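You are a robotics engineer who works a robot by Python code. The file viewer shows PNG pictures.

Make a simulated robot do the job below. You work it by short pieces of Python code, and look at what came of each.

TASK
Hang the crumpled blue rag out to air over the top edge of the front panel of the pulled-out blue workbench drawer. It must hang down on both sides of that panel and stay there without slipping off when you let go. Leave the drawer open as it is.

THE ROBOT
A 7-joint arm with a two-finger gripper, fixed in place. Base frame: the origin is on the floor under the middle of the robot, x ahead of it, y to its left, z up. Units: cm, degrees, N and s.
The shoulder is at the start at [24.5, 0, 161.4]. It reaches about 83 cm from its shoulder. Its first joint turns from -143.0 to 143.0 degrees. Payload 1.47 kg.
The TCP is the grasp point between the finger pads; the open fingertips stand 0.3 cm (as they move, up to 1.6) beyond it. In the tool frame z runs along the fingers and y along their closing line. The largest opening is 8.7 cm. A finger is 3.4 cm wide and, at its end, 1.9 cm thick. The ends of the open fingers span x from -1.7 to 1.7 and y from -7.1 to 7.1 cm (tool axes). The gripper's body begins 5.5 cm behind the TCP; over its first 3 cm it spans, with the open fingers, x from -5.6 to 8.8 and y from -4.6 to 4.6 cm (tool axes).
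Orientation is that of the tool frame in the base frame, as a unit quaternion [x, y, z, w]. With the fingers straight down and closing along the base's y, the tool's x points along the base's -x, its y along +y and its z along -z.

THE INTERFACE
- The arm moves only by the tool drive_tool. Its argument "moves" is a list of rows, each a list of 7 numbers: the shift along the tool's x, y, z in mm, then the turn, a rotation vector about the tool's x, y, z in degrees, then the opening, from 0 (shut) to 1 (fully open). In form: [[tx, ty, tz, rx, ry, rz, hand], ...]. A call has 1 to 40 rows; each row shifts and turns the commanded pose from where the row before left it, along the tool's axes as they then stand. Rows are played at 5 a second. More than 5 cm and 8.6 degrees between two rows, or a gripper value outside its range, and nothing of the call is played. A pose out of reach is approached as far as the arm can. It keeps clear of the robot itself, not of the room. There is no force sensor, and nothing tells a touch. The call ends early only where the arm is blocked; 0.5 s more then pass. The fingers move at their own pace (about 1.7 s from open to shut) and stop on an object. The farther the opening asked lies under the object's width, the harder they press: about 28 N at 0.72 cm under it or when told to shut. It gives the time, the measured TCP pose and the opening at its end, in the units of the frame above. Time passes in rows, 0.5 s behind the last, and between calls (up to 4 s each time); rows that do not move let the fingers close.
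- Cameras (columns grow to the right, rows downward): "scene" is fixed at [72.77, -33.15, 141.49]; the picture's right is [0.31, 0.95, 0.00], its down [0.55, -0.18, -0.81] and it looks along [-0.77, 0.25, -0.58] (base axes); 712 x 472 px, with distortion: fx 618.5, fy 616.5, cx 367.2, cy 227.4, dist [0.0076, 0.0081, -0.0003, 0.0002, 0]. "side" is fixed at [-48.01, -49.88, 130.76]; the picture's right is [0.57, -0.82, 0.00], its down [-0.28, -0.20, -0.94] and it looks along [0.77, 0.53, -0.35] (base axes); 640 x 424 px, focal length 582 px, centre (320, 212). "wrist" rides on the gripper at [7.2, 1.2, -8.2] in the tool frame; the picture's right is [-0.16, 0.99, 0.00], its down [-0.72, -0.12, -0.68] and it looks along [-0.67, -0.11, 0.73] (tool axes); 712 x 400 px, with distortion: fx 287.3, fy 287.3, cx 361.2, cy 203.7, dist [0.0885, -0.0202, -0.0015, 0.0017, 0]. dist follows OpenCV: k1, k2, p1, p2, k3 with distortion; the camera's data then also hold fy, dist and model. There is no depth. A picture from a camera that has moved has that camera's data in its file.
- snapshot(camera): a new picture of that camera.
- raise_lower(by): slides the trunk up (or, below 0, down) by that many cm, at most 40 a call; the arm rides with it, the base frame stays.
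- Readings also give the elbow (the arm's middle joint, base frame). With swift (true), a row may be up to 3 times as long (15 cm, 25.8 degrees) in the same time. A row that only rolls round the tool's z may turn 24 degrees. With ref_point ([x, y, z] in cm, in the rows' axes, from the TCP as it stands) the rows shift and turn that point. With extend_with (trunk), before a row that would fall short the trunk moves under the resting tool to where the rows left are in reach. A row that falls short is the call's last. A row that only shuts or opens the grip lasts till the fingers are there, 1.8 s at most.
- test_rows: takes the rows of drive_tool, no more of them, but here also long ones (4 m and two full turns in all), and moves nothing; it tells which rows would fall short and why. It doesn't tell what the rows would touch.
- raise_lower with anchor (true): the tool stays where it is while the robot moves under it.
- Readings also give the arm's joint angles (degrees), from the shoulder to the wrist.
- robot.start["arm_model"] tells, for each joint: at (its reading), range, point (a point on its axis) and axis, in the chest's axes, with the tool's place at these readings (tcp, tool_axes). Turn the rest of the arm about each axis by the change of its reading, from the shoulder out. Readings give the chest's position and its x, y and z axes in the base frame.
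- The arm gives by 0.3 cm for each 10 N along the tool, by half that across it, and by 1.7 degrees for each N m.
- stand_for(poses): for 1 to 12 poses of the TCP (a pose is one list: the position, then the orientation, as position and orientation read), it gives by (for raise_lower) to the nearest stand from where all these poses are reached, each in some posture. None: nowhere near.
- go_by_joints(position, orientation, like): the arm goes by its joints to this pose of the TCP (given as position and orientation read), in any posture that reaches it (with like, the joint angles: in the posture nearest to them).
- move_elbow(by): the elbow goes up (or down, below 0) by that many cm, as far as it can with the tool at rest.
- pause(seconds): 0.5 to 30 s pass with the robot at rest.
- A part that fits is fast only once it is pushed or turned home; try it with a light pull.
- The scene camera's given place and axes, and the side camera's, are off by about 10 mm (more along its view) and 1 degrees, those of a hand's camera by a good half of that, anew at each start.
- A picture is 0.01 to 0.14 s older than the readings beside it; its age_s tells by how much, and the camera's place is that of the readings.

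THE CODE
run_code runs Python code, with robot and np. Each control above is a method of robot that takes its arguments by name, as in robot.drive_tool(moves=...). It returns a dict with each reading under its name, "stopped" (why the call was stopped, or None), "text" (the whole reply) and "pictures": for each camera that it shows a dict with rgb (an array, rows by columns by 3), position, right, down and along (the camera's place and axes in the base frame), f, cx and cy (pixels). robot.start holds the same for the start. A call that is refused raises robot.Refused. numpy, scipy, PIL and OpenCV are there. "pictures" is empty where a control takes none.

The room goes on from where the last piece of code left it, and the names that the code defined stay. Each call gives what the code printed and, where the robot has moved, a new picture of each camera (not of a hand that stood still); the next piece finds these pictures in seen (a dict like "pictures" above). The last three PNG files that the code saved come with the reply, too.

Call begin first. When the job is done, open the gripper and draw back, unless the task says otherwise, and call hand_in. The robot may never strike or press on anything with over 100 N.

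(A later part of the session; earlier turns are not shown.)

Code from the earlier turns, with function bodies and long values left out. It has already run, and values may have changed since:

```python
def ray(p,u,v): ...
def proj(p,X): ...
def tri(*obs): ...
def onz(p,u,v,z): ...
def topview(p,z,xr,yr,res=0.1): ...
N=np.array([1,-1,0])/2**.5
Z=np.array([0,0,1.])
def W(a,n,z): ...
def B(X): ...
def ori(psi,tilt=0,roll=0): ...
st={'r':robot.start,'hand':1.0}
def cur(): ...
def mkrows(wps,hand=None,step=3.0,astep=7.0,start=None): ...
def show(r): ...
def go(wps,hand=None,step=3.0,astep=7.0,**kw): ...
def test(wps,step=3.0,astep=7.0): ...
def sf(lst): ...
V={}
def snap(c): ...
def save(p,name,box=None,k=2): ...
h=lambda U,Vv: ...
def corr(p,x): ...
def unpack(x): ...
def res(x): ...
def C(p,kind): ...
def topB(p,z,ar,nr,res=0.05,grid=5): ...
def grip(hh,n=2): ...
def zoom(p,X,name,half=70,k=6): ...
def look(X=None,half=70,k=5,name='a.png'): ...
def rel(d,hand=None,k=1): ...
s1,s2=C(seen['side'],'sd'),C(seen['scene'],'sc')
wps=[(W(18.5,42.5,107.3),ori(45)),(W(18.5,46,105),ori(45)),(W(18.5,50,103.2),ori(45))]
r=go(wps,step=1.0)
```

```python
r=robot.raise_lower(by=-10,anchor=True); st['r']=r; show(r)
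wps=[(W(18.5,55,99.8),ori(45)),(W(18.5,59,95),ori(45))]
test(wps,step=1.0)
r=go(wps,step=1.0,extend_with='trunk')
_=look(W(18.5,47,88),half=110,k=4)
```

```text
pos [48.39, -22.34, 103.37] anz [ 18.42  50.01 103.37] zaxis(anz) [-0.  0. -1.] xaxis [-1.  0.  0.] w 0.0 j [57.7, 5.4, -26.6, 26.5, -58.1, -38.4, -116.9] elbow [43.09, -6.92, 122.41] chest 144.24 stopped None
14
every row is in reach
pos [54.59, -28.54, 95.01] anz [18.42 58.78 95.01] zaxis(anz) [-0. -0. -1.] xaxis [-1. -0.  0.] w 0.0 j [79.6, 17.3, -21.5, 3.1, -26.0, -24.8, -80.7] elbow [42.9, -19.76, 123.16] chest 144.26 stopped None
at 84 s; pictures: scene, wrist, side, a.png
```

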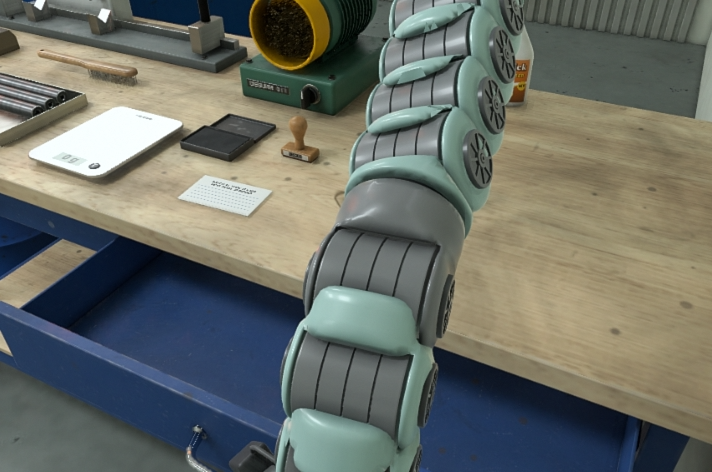

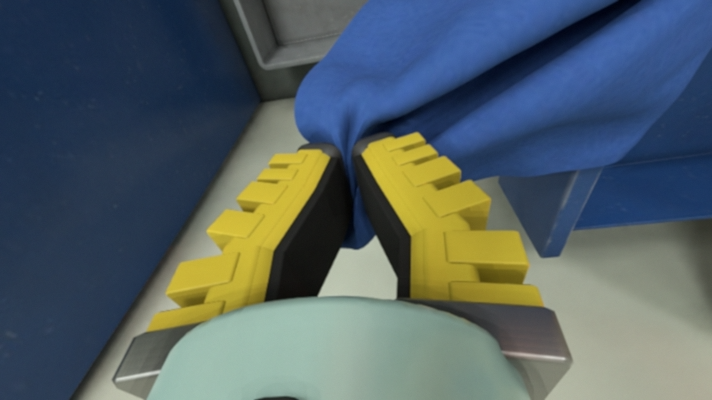

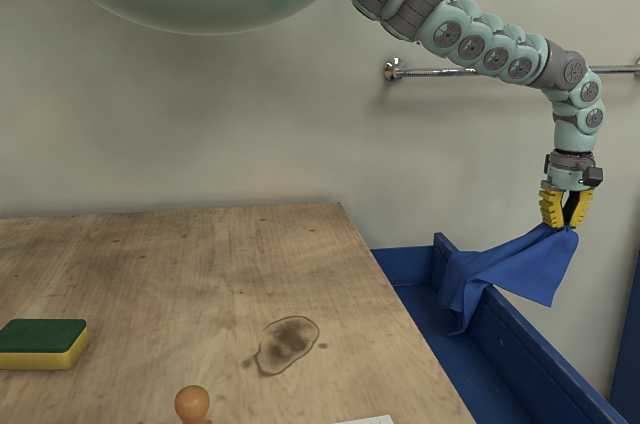

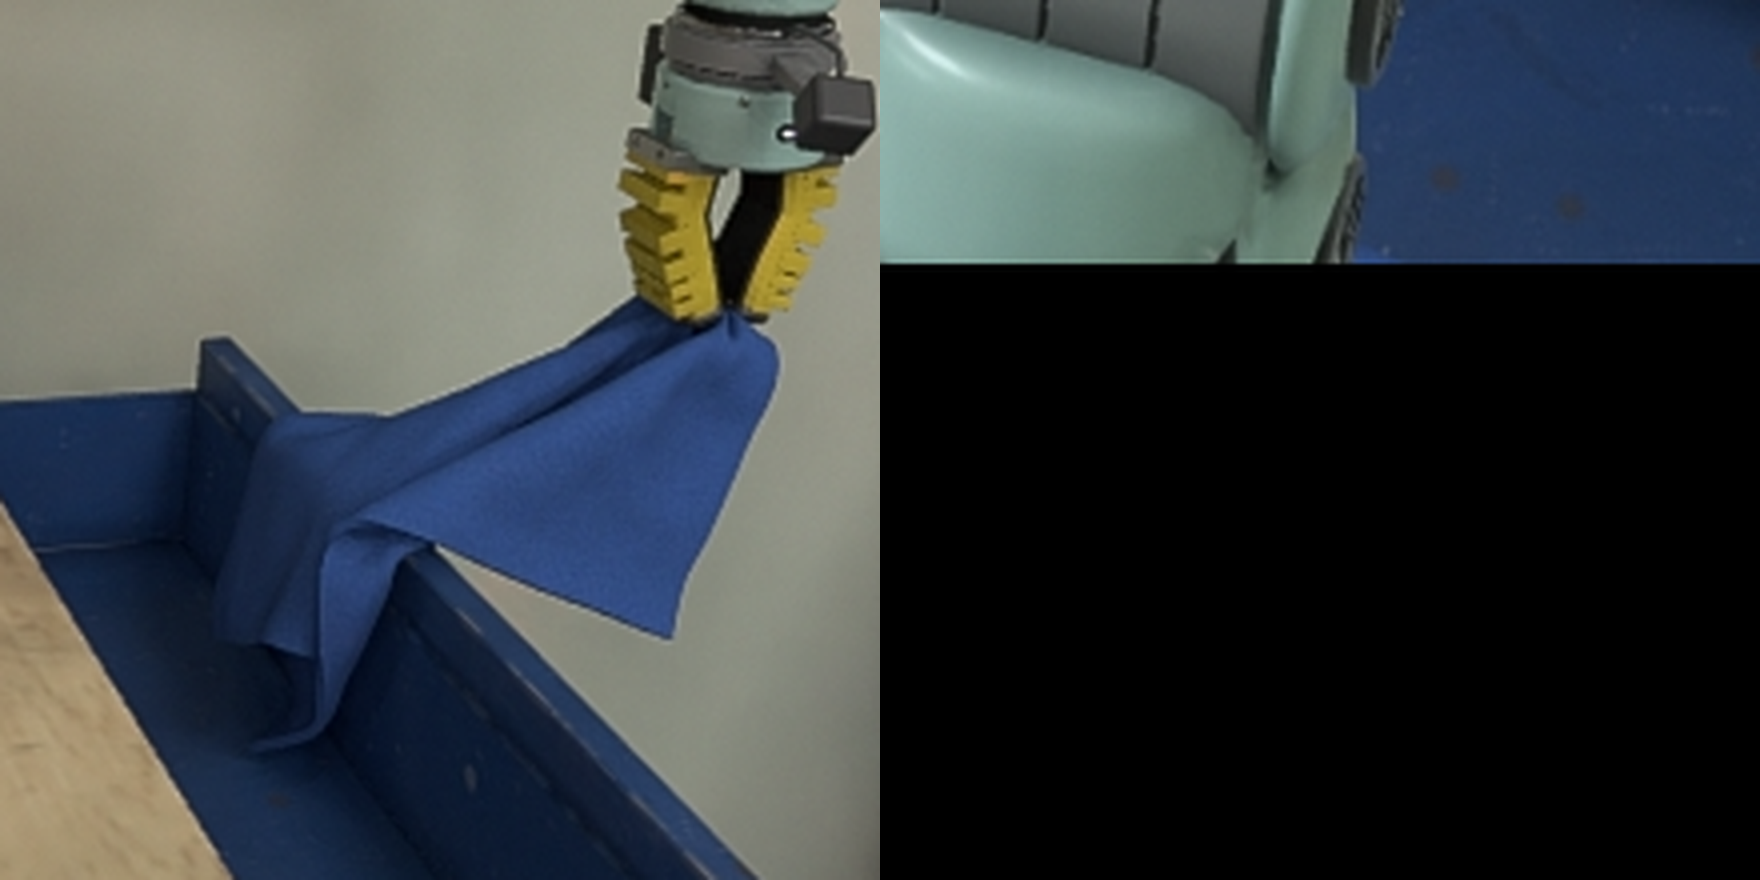

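```python
s1,s2=C(seen['side'],'sd'),C(seen['scene'],'sc')
print('machine base',[onz(s2,u,v,90.5) for u,v in [(243,95),(335,114),(393,66)]],'bottle',onz(s2,500,100,90.5),'post',onz(s2,422,92,90.5))
for u,v in [(90,0),(140,24),(205,35),(270,24),(315,0)]:
    o,d=ray(s1,u,v); t=-(o[:2]@d[:2])/(d[:2]@d[:2]); print((o+t*d).round(1))
for wps in ([(W(18.5,60,90),ori(45)),(W(18.5,59,85),ori(45)),(W(18.5,56,80),ori(45))],):
    test(wps,step=1.5)
```

```text
machine base [array([-48.97, -20.03,  90.5 ]), array([-34.04,  -4.33,  90.5 ]), array([-54.62,  15.49,  90.5 ])] bottle [-29.77  29.72  90.5 ] post [-38.65  16.09  90.5 ]
[ -9.7   6.5 131.1]
[ -5.5   4.3 128.6]
[-1.000e-01  1.000e-01  1.273e+02]
[  4.6  -5.4 128.4]
[  7.1  -9.8 130.9]
12
would fall short: row 3, 4, 5, 6, 7, 8, 10, 11 (row 3: the arm can't take that pose from this posture; short by 0.8 cm and 0.0 degrees; the last pose is in reach with the trunk moved by -10.0 cm; with extend_with the robot looks for a place from which the rows are in reach)
at 84 s; pictures: scene, wrist, side
```

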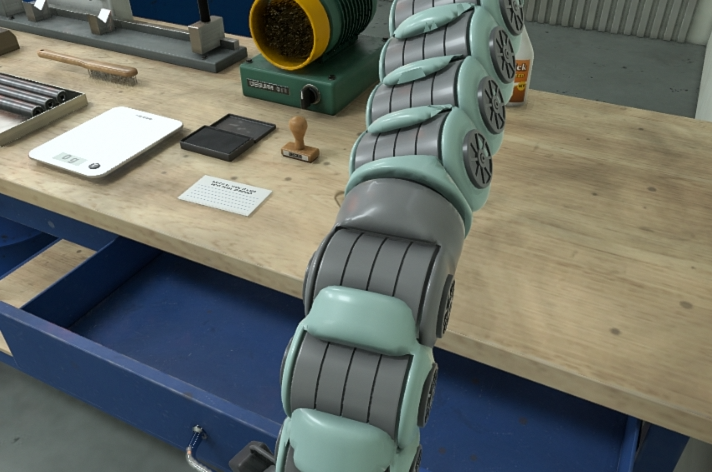

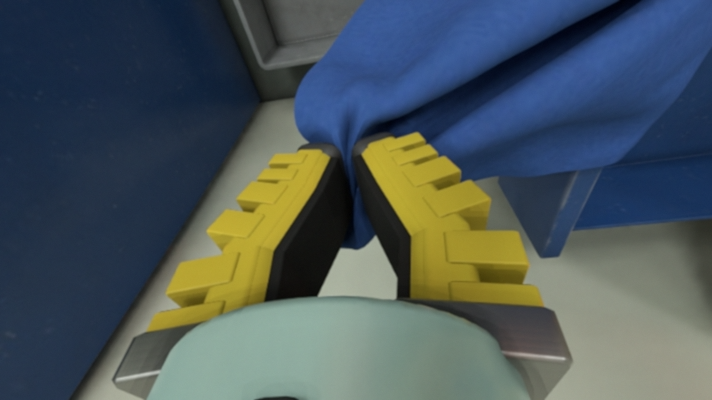

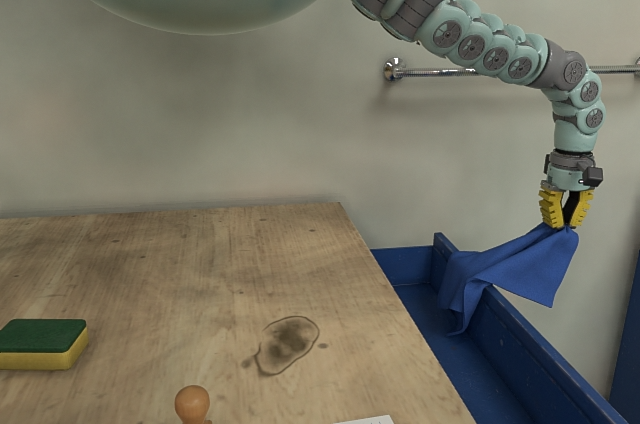

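```python
r=robot.raise_lower(by=-11,anchor=True); st['r']=r; show(r)
wps=[(W(18.5,61,90.5),ori(45)),(W(18.5,61.8,86),ori(45))]
test(wps,step=1.0)
r=go(wps,step=1.0)
s1=C(snap('side'),'sd'); save(s1,'a.png',box=(400,180,640,424),k=4)
```

```text
pos [54.74, -28.48, 94.79] anz [18.57 58.85 94.79] zaxis(anz) [-0. -0. -1.] xaxis [-1. -0.  0.] w 0.0 j [90.8, 13.2, -34.6, 10.7, -47.9, -34.6, -91.0] elbow [43.39, -17.08, 116.31] chest 133.42 stopped None
10
every row is in reach
pos [56.54, -30.46, 86.2] anz [18.44 61.52 86.2 ] zaxis(anz) [ 0.01 -0.   -1.  ] xaxis [-1.   -0.   -0.01] w 0.0 j [65.6, 21.3, -13.7, 1.2, -12.0, -23.9, -81.8] elbow [45.33, -22.17, 114.84] chest 133.42 stopped None
at 89 s; pictures: scene, wrist, side, a.png
```

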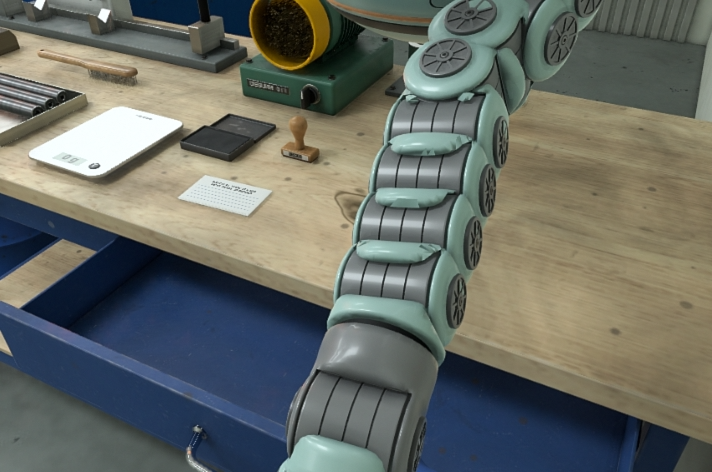

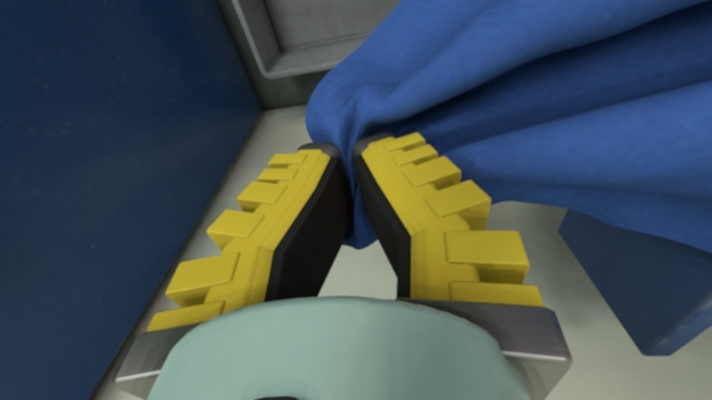

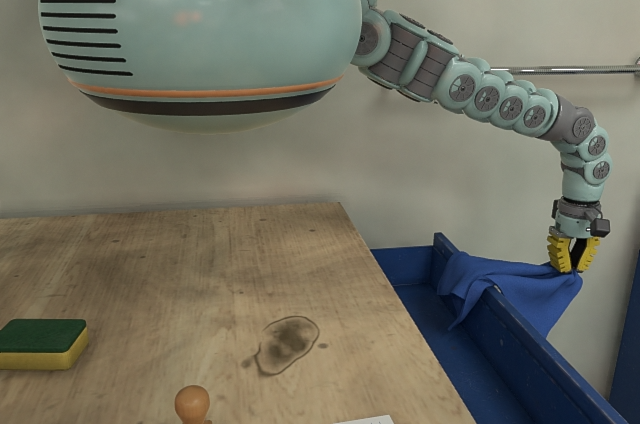

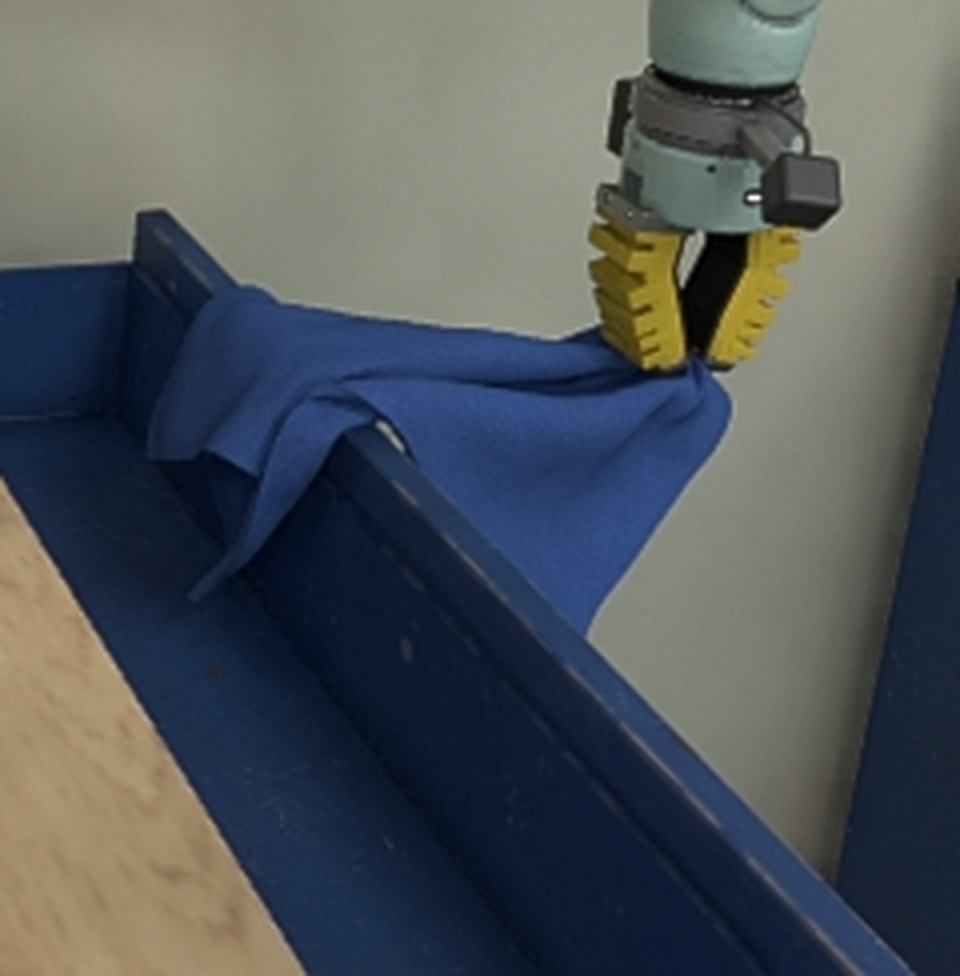

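```python
r=go([(W(18.5,58,90),ori(45))],step=1.0)
r=robot.raise_lower(by=5); st['r']=r; show(r)
r=go([(W(18.5,53,96.5),ori(45))],step=1.0)
r=robot.raise_lower(by=5); st['r']=r; show(r)
wps=[(W(18.5,48.5,102),ori(45)),(W(18.5,48,101),ori(45))]
test(wps,step=1.0)
r=go(wps,step=1.0,extend_with='trunk')
s1=C(snap('side'),'sd'); save(s1,'a.png',box=(400,150,640,394),k=4)
```

```text
pos [54.07, -27.99, 89.8] anz [18.44 58.03 89.8 ] zaxis(anz) [ 0.  0. -1.] xaxis [-1. -0. -0.] w 0.0 j [101.2, 21.7, -35.1, -2.3, -24.4, -24.5, -70.3] elbow [41.13, -21.56, 118.14] chest 133.11 stopped None
pos [54.19, -27.98, 94.83] anz [18.53 58.1  94.83] zaxis(anz) [ 0.  0. -1.] xaxis [-1. -0.  0.] w 0.0 j [100.4, 22.1, -34.7, -2.5, -23.4, -24.2, -70.2] elbow [40.98, -21.7, 123.39] chest 138.17 stopped None
pos [50.55, -24.5, 96.45] anz [18.42 53.07 96.45] zaxis(anz) [ 0.  0. -1.] xaxis [-1. -0.  0.] w 0.0 j [75.9, 6.2, -36.7, 20.5, -71.0, -35.3, -112.9] elbow [44.23, -9.41, 117.39] chest 135.92 stopped None
pos [50.6, -24.48, 101.28] anz [ 18.47  53.09 101.28] zaxis(anz) [ 0.  0. -1.] xaxis [-1. -0.  0.] w 0.0 j [75.7, 6.1, -36.6, 20.6, -71.0, -35.3, -112.8] elbow [44.4, -9.48, 122.58] chest 140.94 stopped None
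7
every row is in reach
pos [47.1, -20.84, 101.16] anz [ 18.57  48.04 101.16] zaxis(anz) [ 0.  0. -1.] xaxis [-1. -0. -0.] w 0.0 j [55.6, 4.6, -32.1, 28.3, -71.3, -37.5, -123.1] elbow [43.95, -4.95, 120.51] chest 140.89 stopped None
at 99 s; pictures: scene, wrist, side, a.png
```

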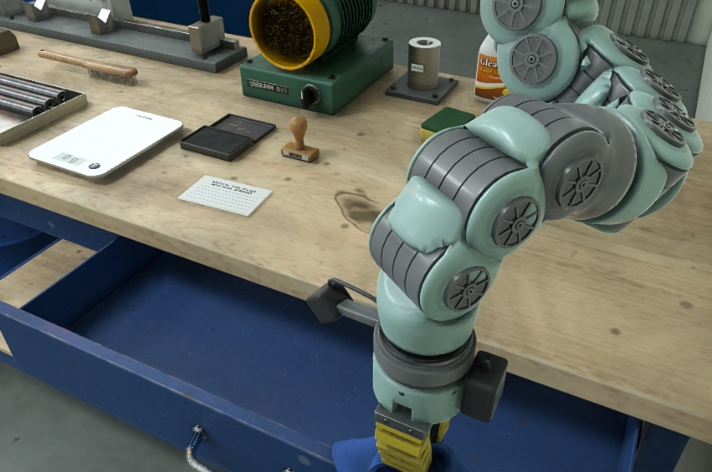

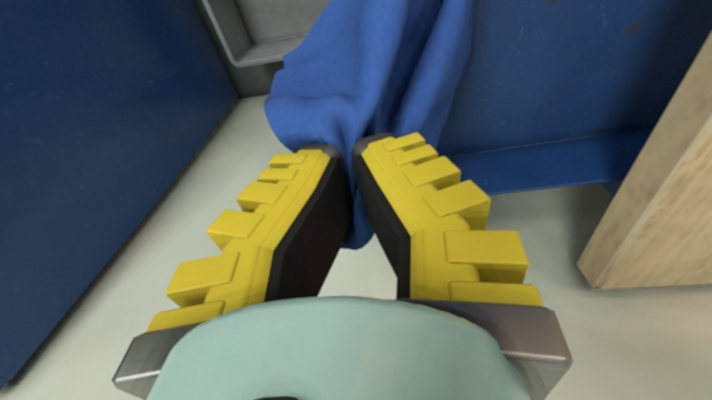

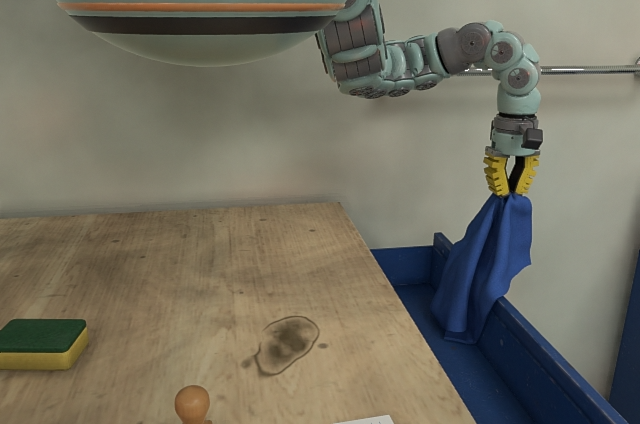

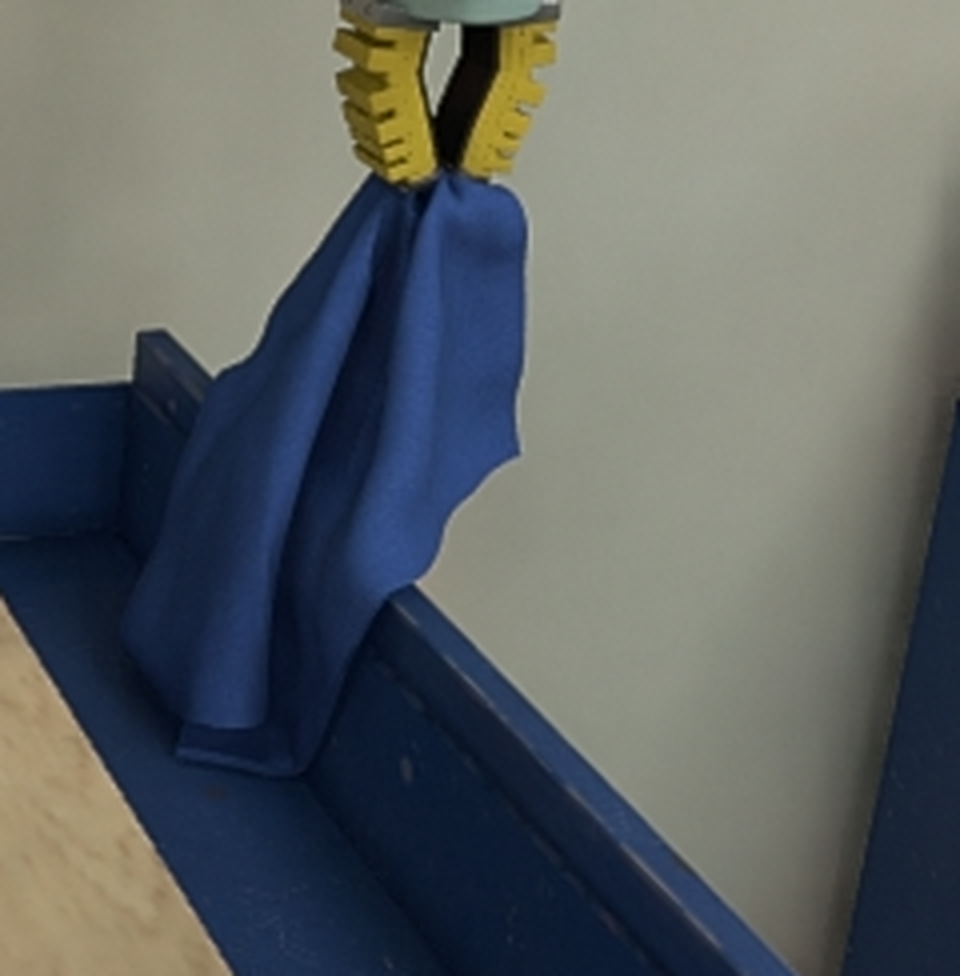

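```python
wps=[(W(18.5,52,99.3),ori(45)),(W(18.5,55.8,95.5),ori(45)),(W(18.5,57.8,92),ori(45))]
test(wps,step=1.0)
r=go(wps,step=1.0)
s1=C(snap('side'),'sd'); save(s1,'b.png',box=(400,150,640,394),k=4)
r=robot.raise_lower(by=-6); st['r']=r; show(r)
s1=C(snap('side'),'sd'); save(s1,'a.png',box=(400,180,640,424),k=4)
```

```text
16
every row is in reach
pos [53.8, -27.64, 92.01] anz [18.5  57.59 92.01] zaxis(anz) [-0.01 -0.   -1.  ] xaxis [-1.    0.    0.01] w 0.0 j [85.3, 13.4, -25.5, 6.7, -36.9, -27.4, -86.2] elbow [42.47, -17.69, 118.38] chest 140.69 stopped None
pos [53.84, -27.63, 86.11] anz [18.53 57.61 86.11] zaxis(anz) [-0.  0. -1.] xaxis [-1.  0.  0.] w 0.0 j [84.9, 13.7, -25.1, 6.3, -36.1, -27.0, -85.7] elbow [42.33, -17.77, 113.01] chest 135.24 stopped None
at 105 s; pictures: scene, wrist, side, b.png, a.png
```

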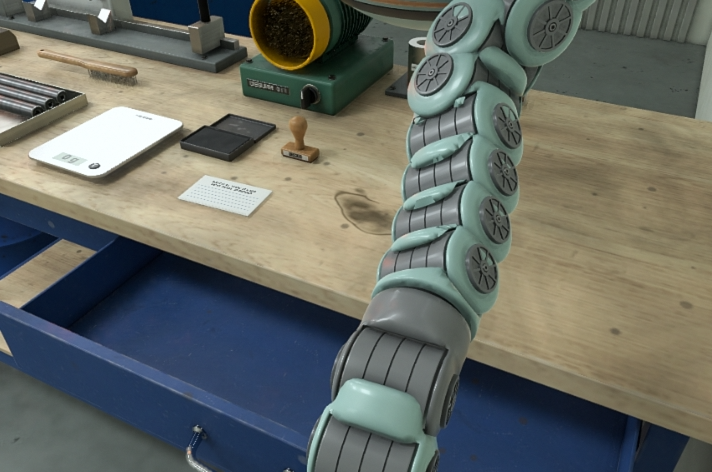

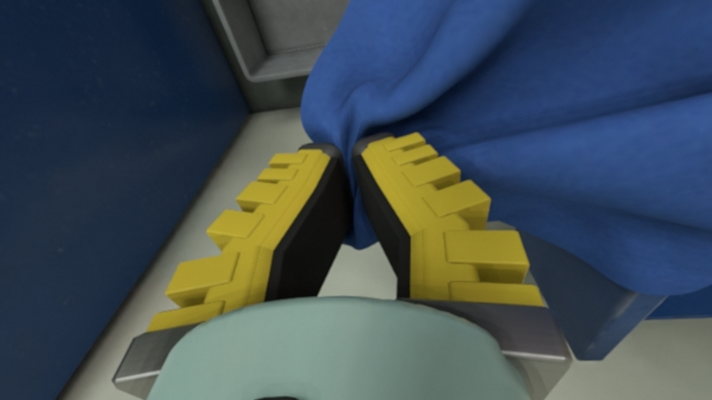

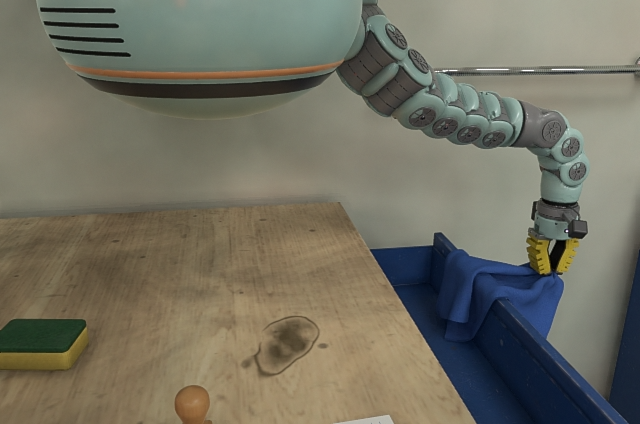

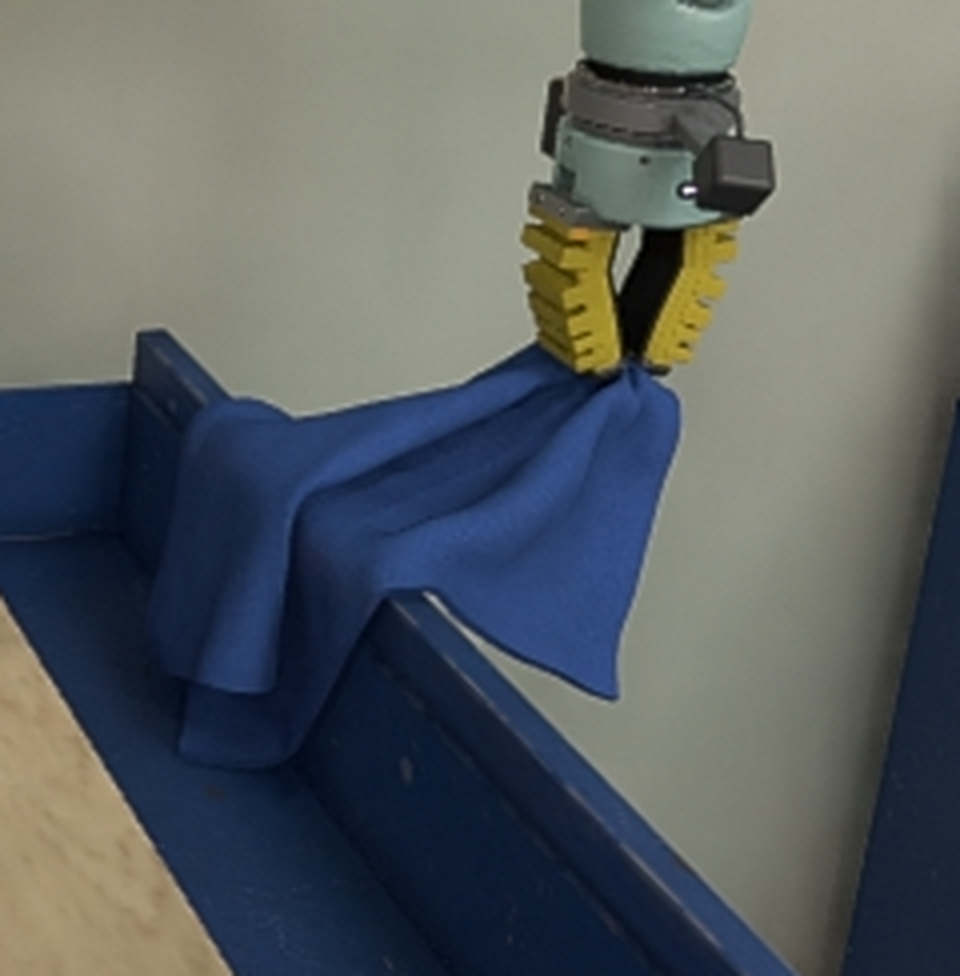

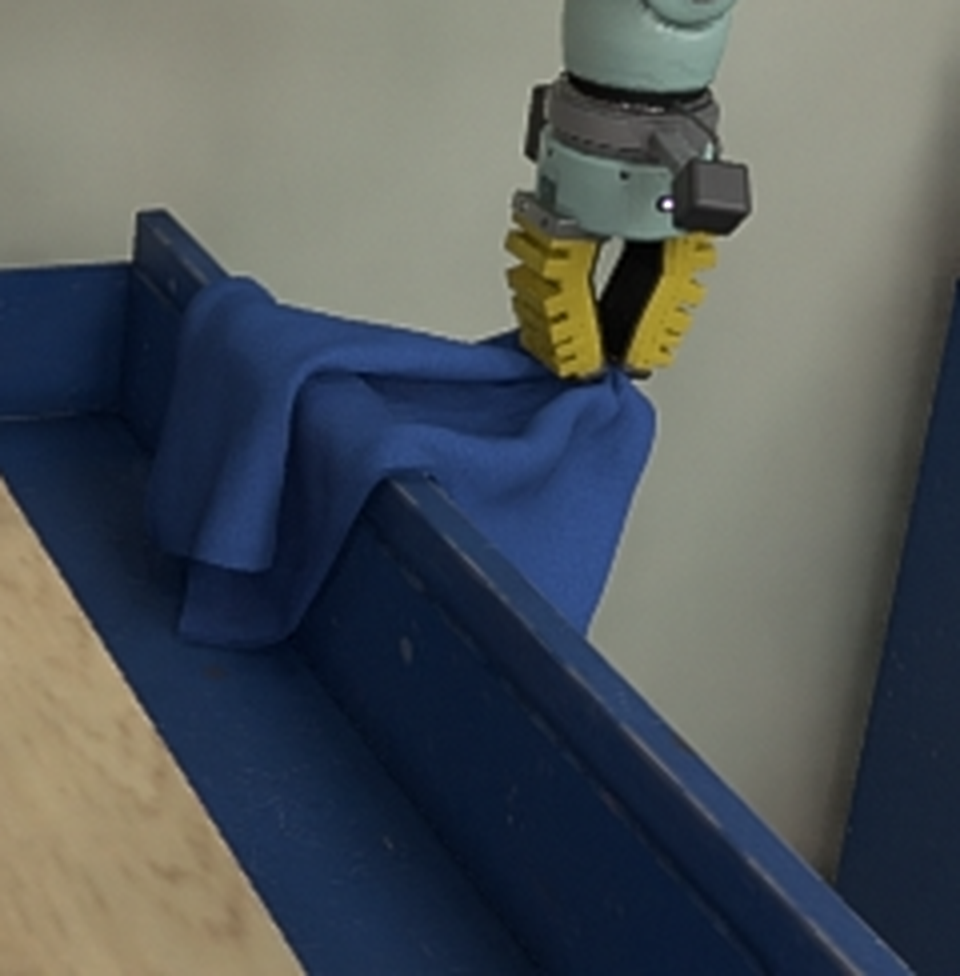

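```python
r=robot.raise_lower(by=-2); st['r']=r; show(r)
wps=[(W(18.5,56.5,82.3),ori(45)),(W(18.5,54.8,80.3),ori(45))]
test(wps,step=0.8)
r=go(wps,step=0.8)
s1=C(snap('side'),'sd'); save(s1,'a.png',box=(400,180,640,424),k=4)
```

```text
pos [53.81, -27.81, 84.12] anz [18.38 57.71 84.12] zaxis(anz) [-0.01 -0.   -1.  ] xaxis [-1.    0.01  0.01] w 0.0 j [85.7, 13.8, -25.3, 6.0, -36.2, -26.9, -85.4] elbow [42.08, -17.81, 110.75] chest 133.16 stopped None
7
every row is in reach
pos [51.83, -25.44, 80.27] anz [18.66 54.64 80.27] zaxis(anz) [ 0.  0. -1.] xaxis [-1. -0. -0.] w 0.0 j [86.6, 9.7, -24.6, 7.9, -42.6, -25.6, -90.0] elbow [41.02, -15.08, 107.78] chest 133.17 stopped None
at 108 s; pictures: scene, wrist, side, a.png
```

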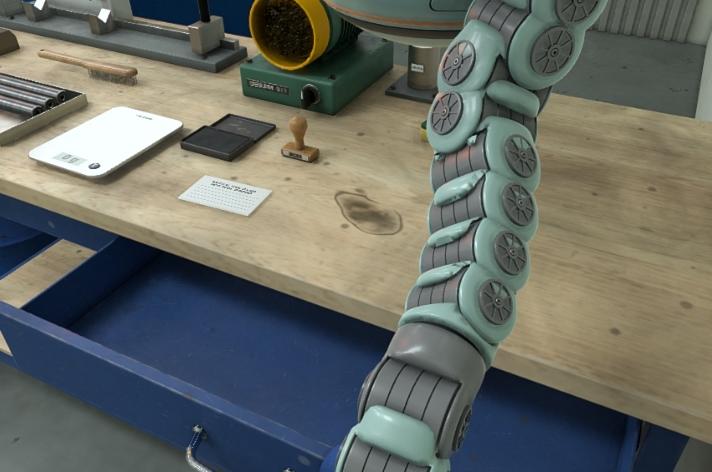

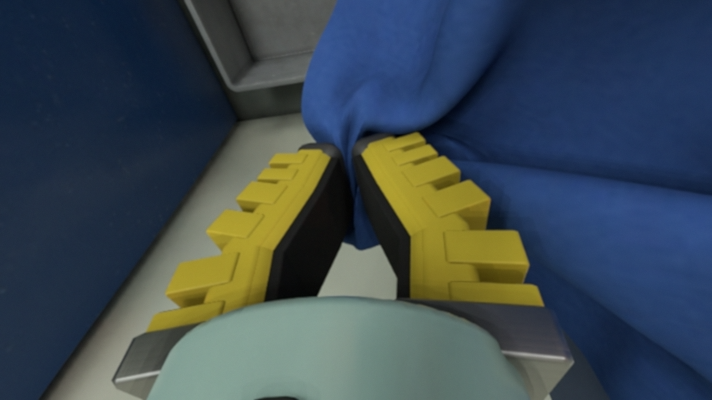

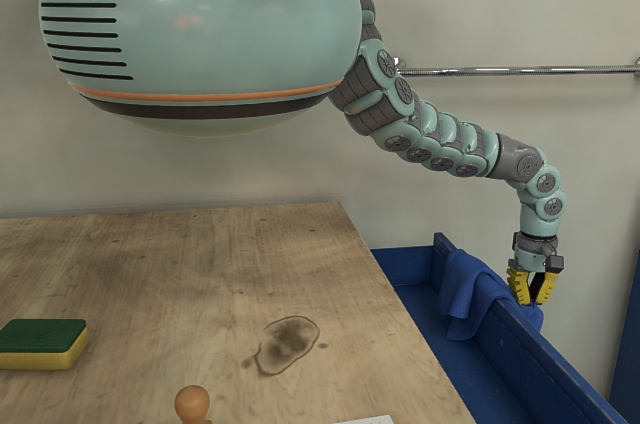

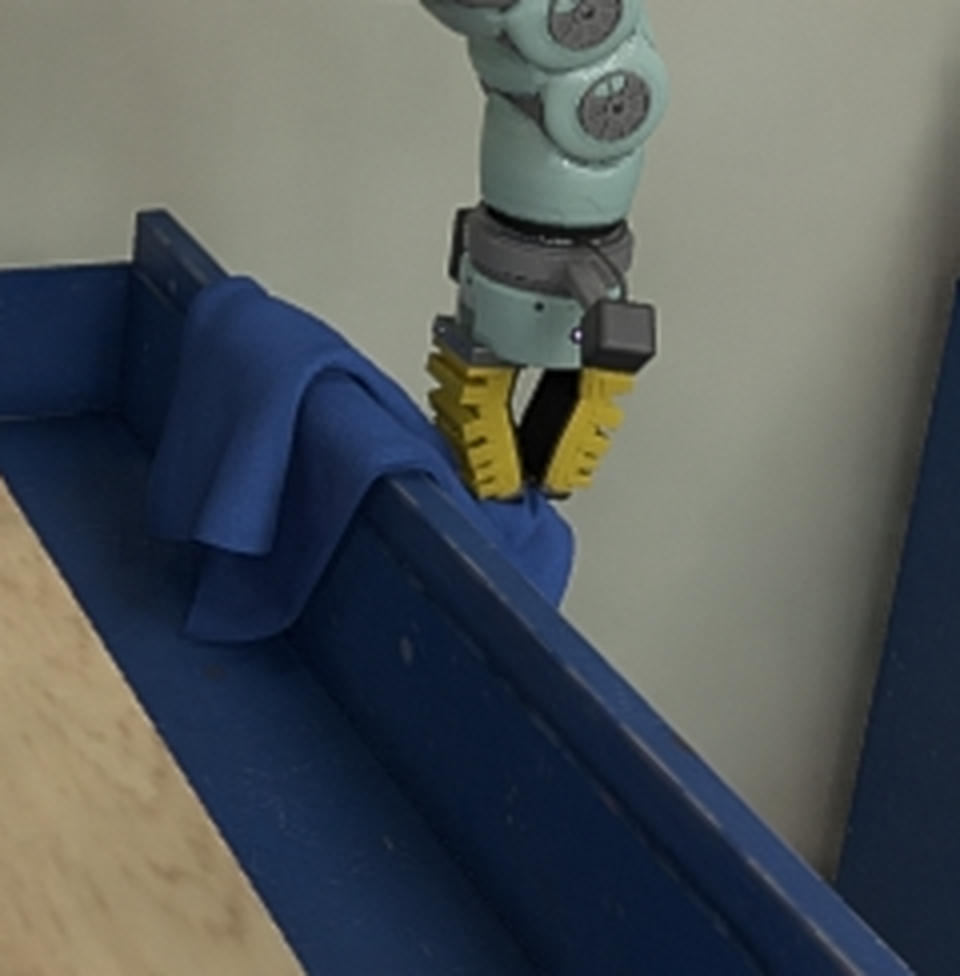

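```python
grip(0.2,2); grip(0.45,3)
r=robot.pause(seconds=1.5); st['r']=r
s1=C(snap('side'),'sd'); save(s1,'a.png',box=(400,180,640,424),k=4)
```

```text
pos [51.86, -25.42, 80.28] anz [18.7  54.65 80.28] zaxis(anz) [ 0.  0. -1.] xaxis [-1. -0. -0.] w 1.87 j [86.5, 9.8, -24.6, 7.9, -42.6, -25.6, -89.9] elbow [41.12, -14.86, 107.99] chest 133.17 stopped None
pos [51.86, -25.42, 80.29] anz [18.7  54.65 80.29] zaxis(anz) [ 0.  0. -1.] xaxis [-1. -0. -0.] w 4.02 j [86.5, 9.8, -24.6, 7.9, -42.6, -25.6, -89.9] elbow [41.12, -14.86, 107.99] chest 133.17 stopped None
at 112 s; pictures: scene, wrist, side, a.png
```

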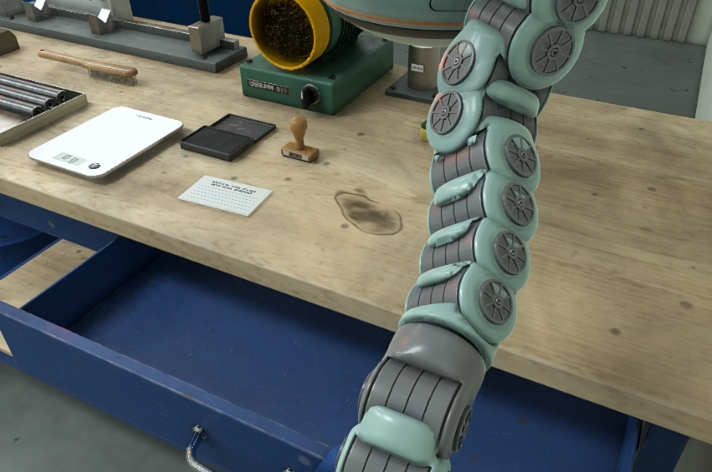

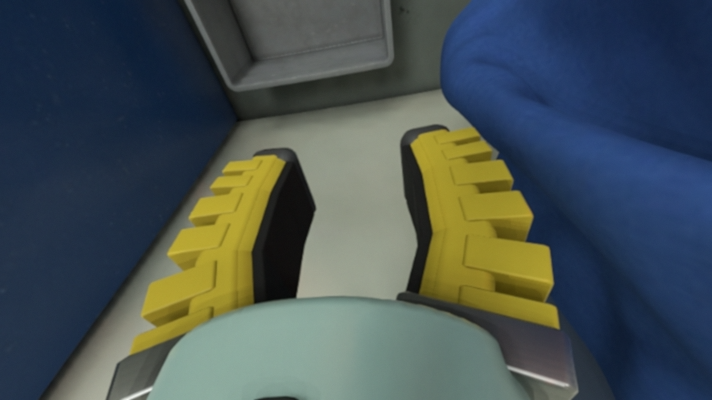

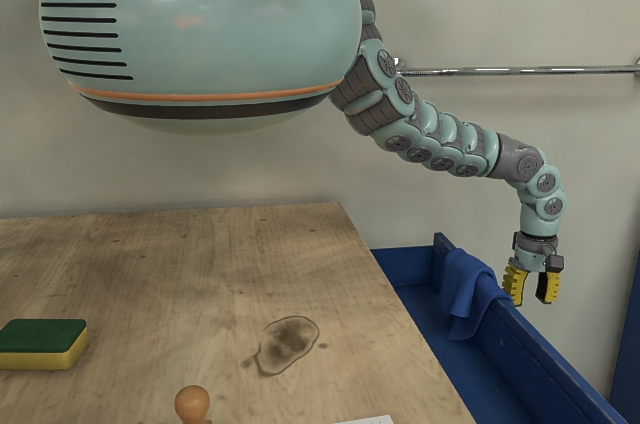

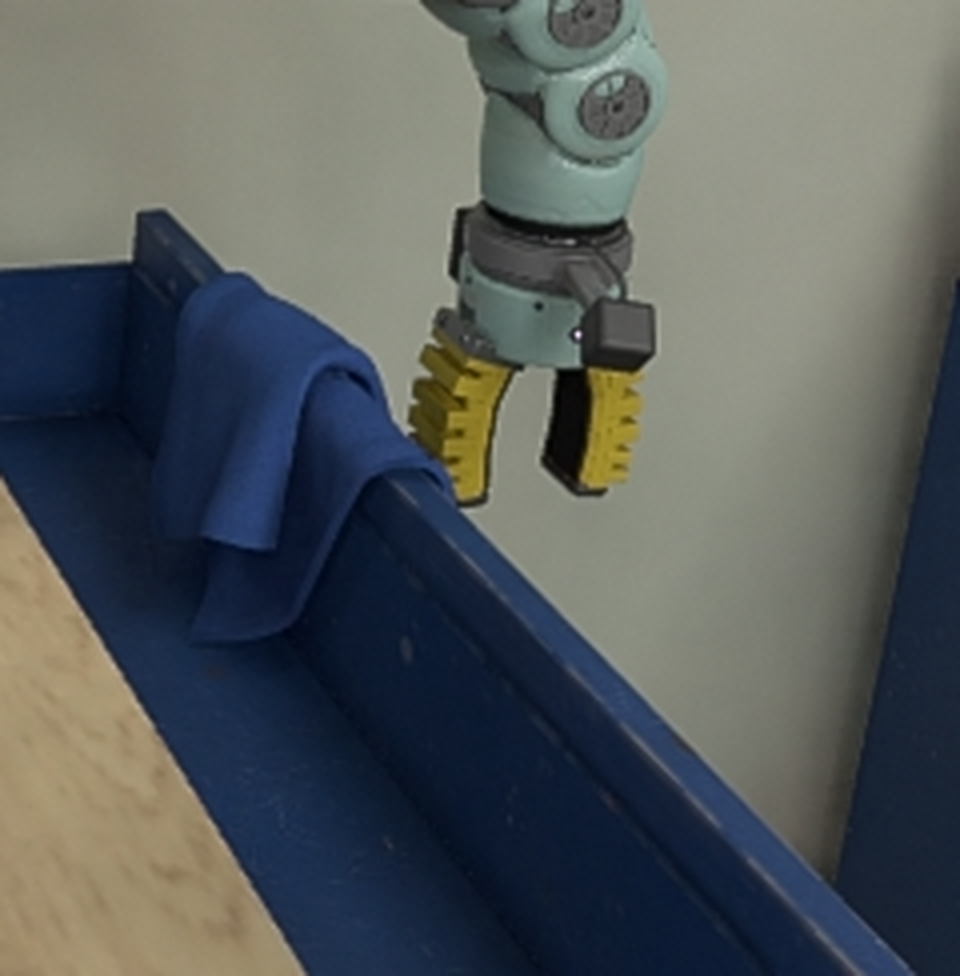

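```python
wps=[(W(18.5,59,84),ori(45))]
test(wps,step=1.0)
r=go(wps,step=1.0)
r=robot.raise_lower(by=8); st['r']=r; show(r)
grip(1.0,2)
V['after_sd']=C(snap('side'),'sd')
wps=[(W(17,60,95),ori(80)),(W(17,60,96),ori(125,5))]
test(wps)
```

```text
6
every row is in reach
pos [54.78, -28.75, 83.84] anz [18.41 59.06 83.84] zaxis(anz) [ 0.  0. -1.] xaxis [-1. -0. -0.] w 4.02 j [79.5, 17.3, -21.4, 3.3, -25.6, -24.9, -81.2] elbow [42.95, -19.91, 111.89] chest 133.17 stopped None
pos [54.78, -28.68, 91.96] anz [18.46 59.02 91.96] zaxis(anz) [ 0.  0. -1.] xaxis [-1. -0. -0.] w 4.02 j [79.9, 17.3, -21.6, 3.4, -25.8, -25.0, -81.2] elbow [42.82, -20.05, 120.02] chest 140.87 stopped None
pos [54.79, -28.69, 92.0] anz [18.46 59.03 92.  ] zaxis(anz) [ 0.  0. -1.] xaxis [-1. -0. -0.] w 8.69 j [80.1, 17.2, -21.7, 3.4, -26.0, -25.1, -81.3] elbow [42.82, -20.05, 120.02] chest 140.87 stopped None
13
every row is in reach
at 117 s; pictures: scene, wrist, side
```

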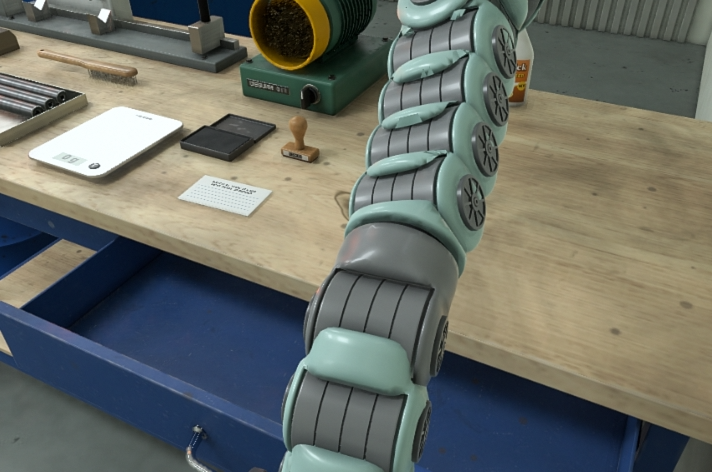

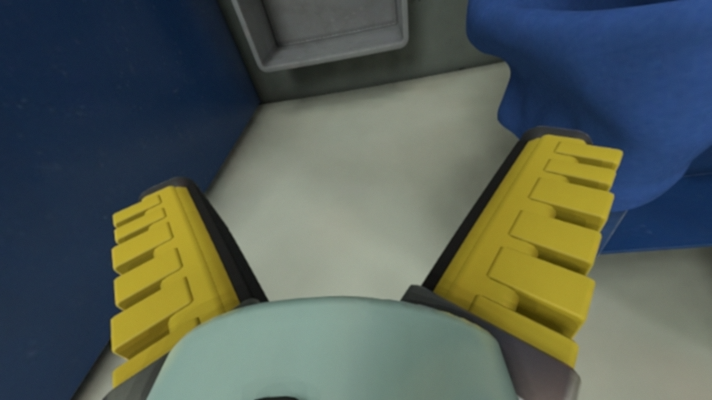

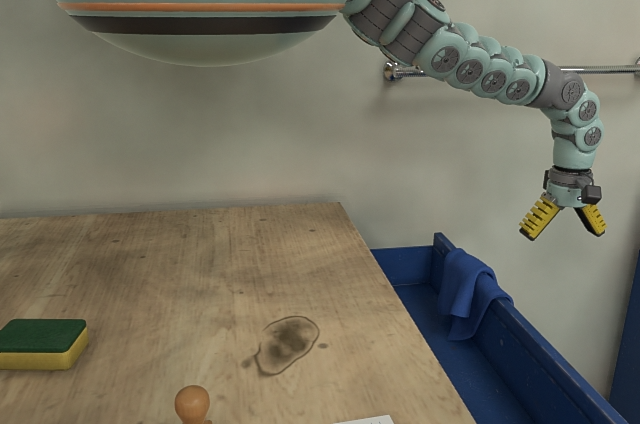

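```python
r=go([(W(17,60,95),ori(80)),(W(17,60,95),ori(125,0))])
V['o1']=C(snap('wrist'),'w'); save(V['o1'],'a.png')
```

```text
pos [54.46, -30.51, 95.02] anz [16.94 60.08 95.02] zaxis(anz) [-0.01  0.   -1.  ] xaxis [-0.17  0.99  0.  ] w 8.69 j [81.6, 24.8, -23.0, -4.5, -13.0, -20.6, -155.9] elbow [43.46, -23.43, 125.65] chest 140.87 stopped None
at 120 s; pictures: scene, wrist, side, a.png
```

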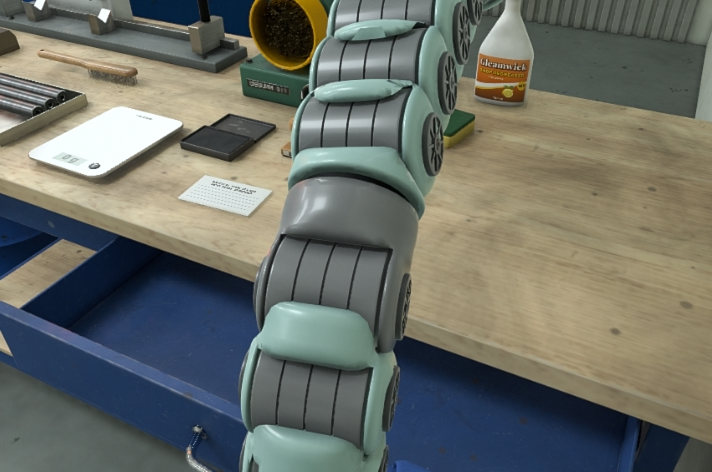

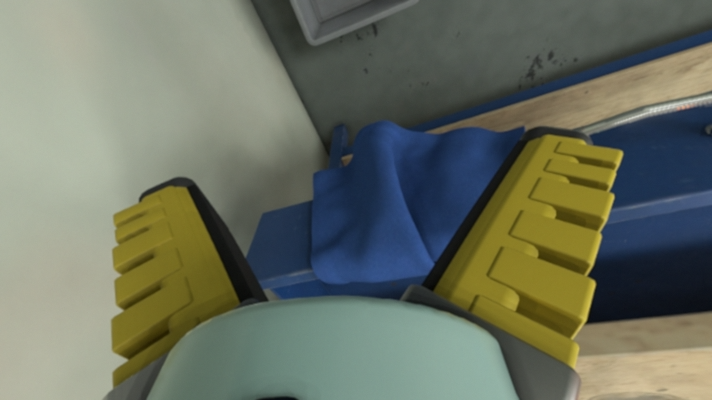

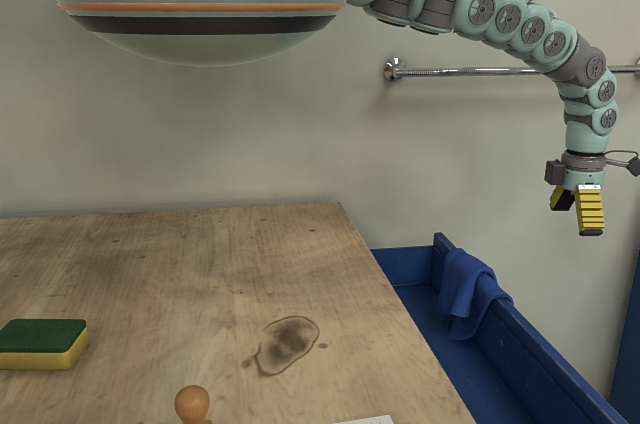

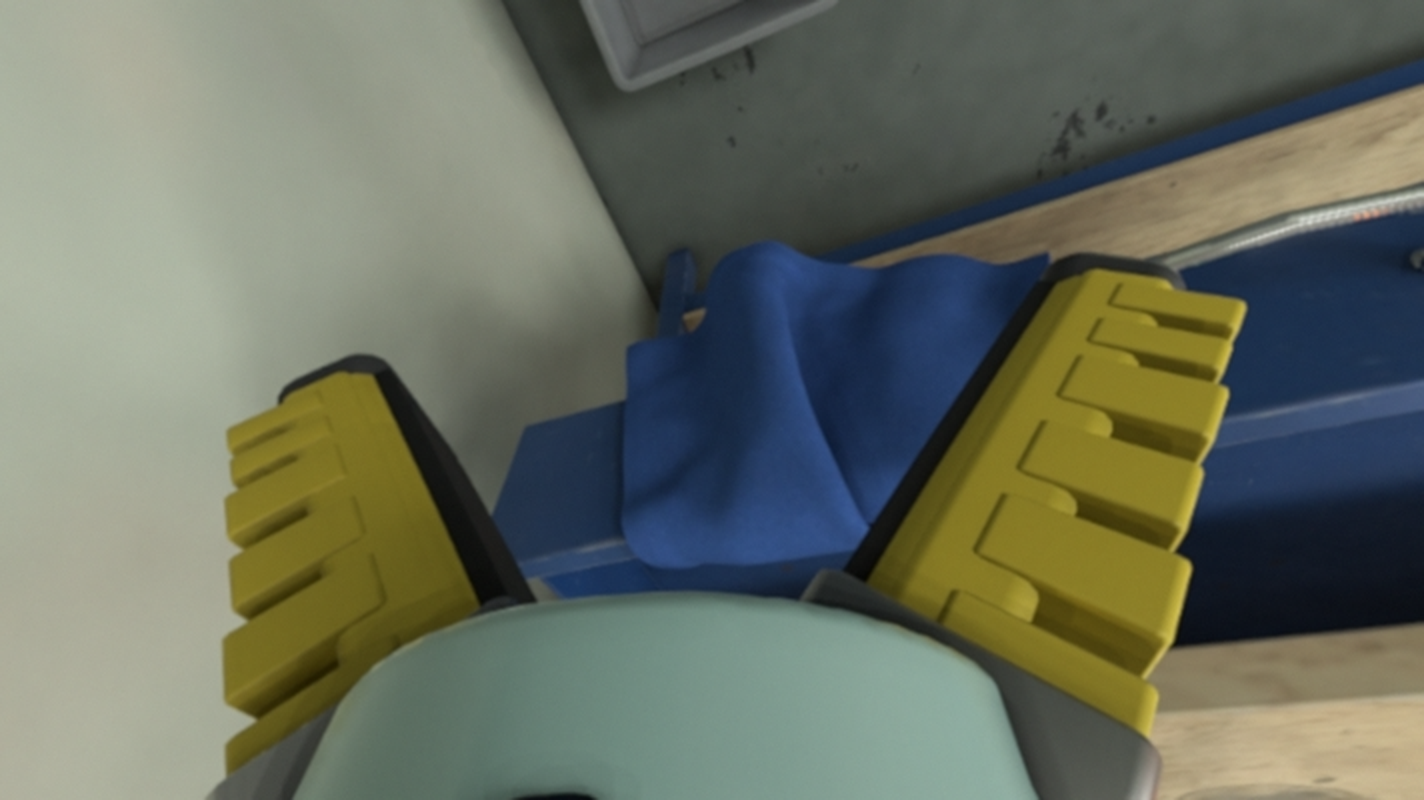

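```python
def onn(p,u,v,n):
    o,d=ray(p,u,v); return B(o+d*(n-o@N)/(d@N))
for uv in [h(628,346),h(1048,254),h(870,266),h(625,535)]: print('outer',onn(V['o1'],*uv,45.3))
for uv in [(448,340),(469,317),(440,313)]: print('inner',onn(V['after_sd'],*uv,40.5))
r=robot.raise_lower(by=12); st['r']=r; show(r)
r=go([(W(18,50,106),ori(60)),(W(19,36,104),ori(-45))],extend_with='trunk')
V['i1']=C(snap('wrist'),'w'); save(V['i1'],'a.png')
```

```text
outer [29.24 45.3  69.77]
outer [ 2.52 45.3  73.22]
outer [11.56 45.3  68.85]
outer [27.23 45.3  86.57]
inner [20.79 40.5  70.6 ]
inner [12.88 40.5  80.07]
inner [25.6  40.5  73.66]
pos [54.46, -30.3, 106.78] anz [ 17.08  59.93 106.78] zaxis(anz) [-0.01  0.   -1.  ] xaxis [-0.17  0.99  0.  ] w 8.69 j [82.2, 24.4, -23.2, -4.0, -14.1, -20.9, -155.8] elbow [43.18, -23.41, 137.57] chest 152.92 stopped None
pos [39.04, -12.21, 104.26] anz [ 18.97  36.24 104.26] zaxis(anz) [ 0.  0. -1.] xaxis [-0. -1.  0.] w 8.69 j [45.1, -5.6, -31.3, 33.0, -58.4, -31.5, -36.6] elbow [36.19, 4.1, 128.06] chest 152.98 stopped None
at 129 s; pictures: scene, wrist, side, a.png
```

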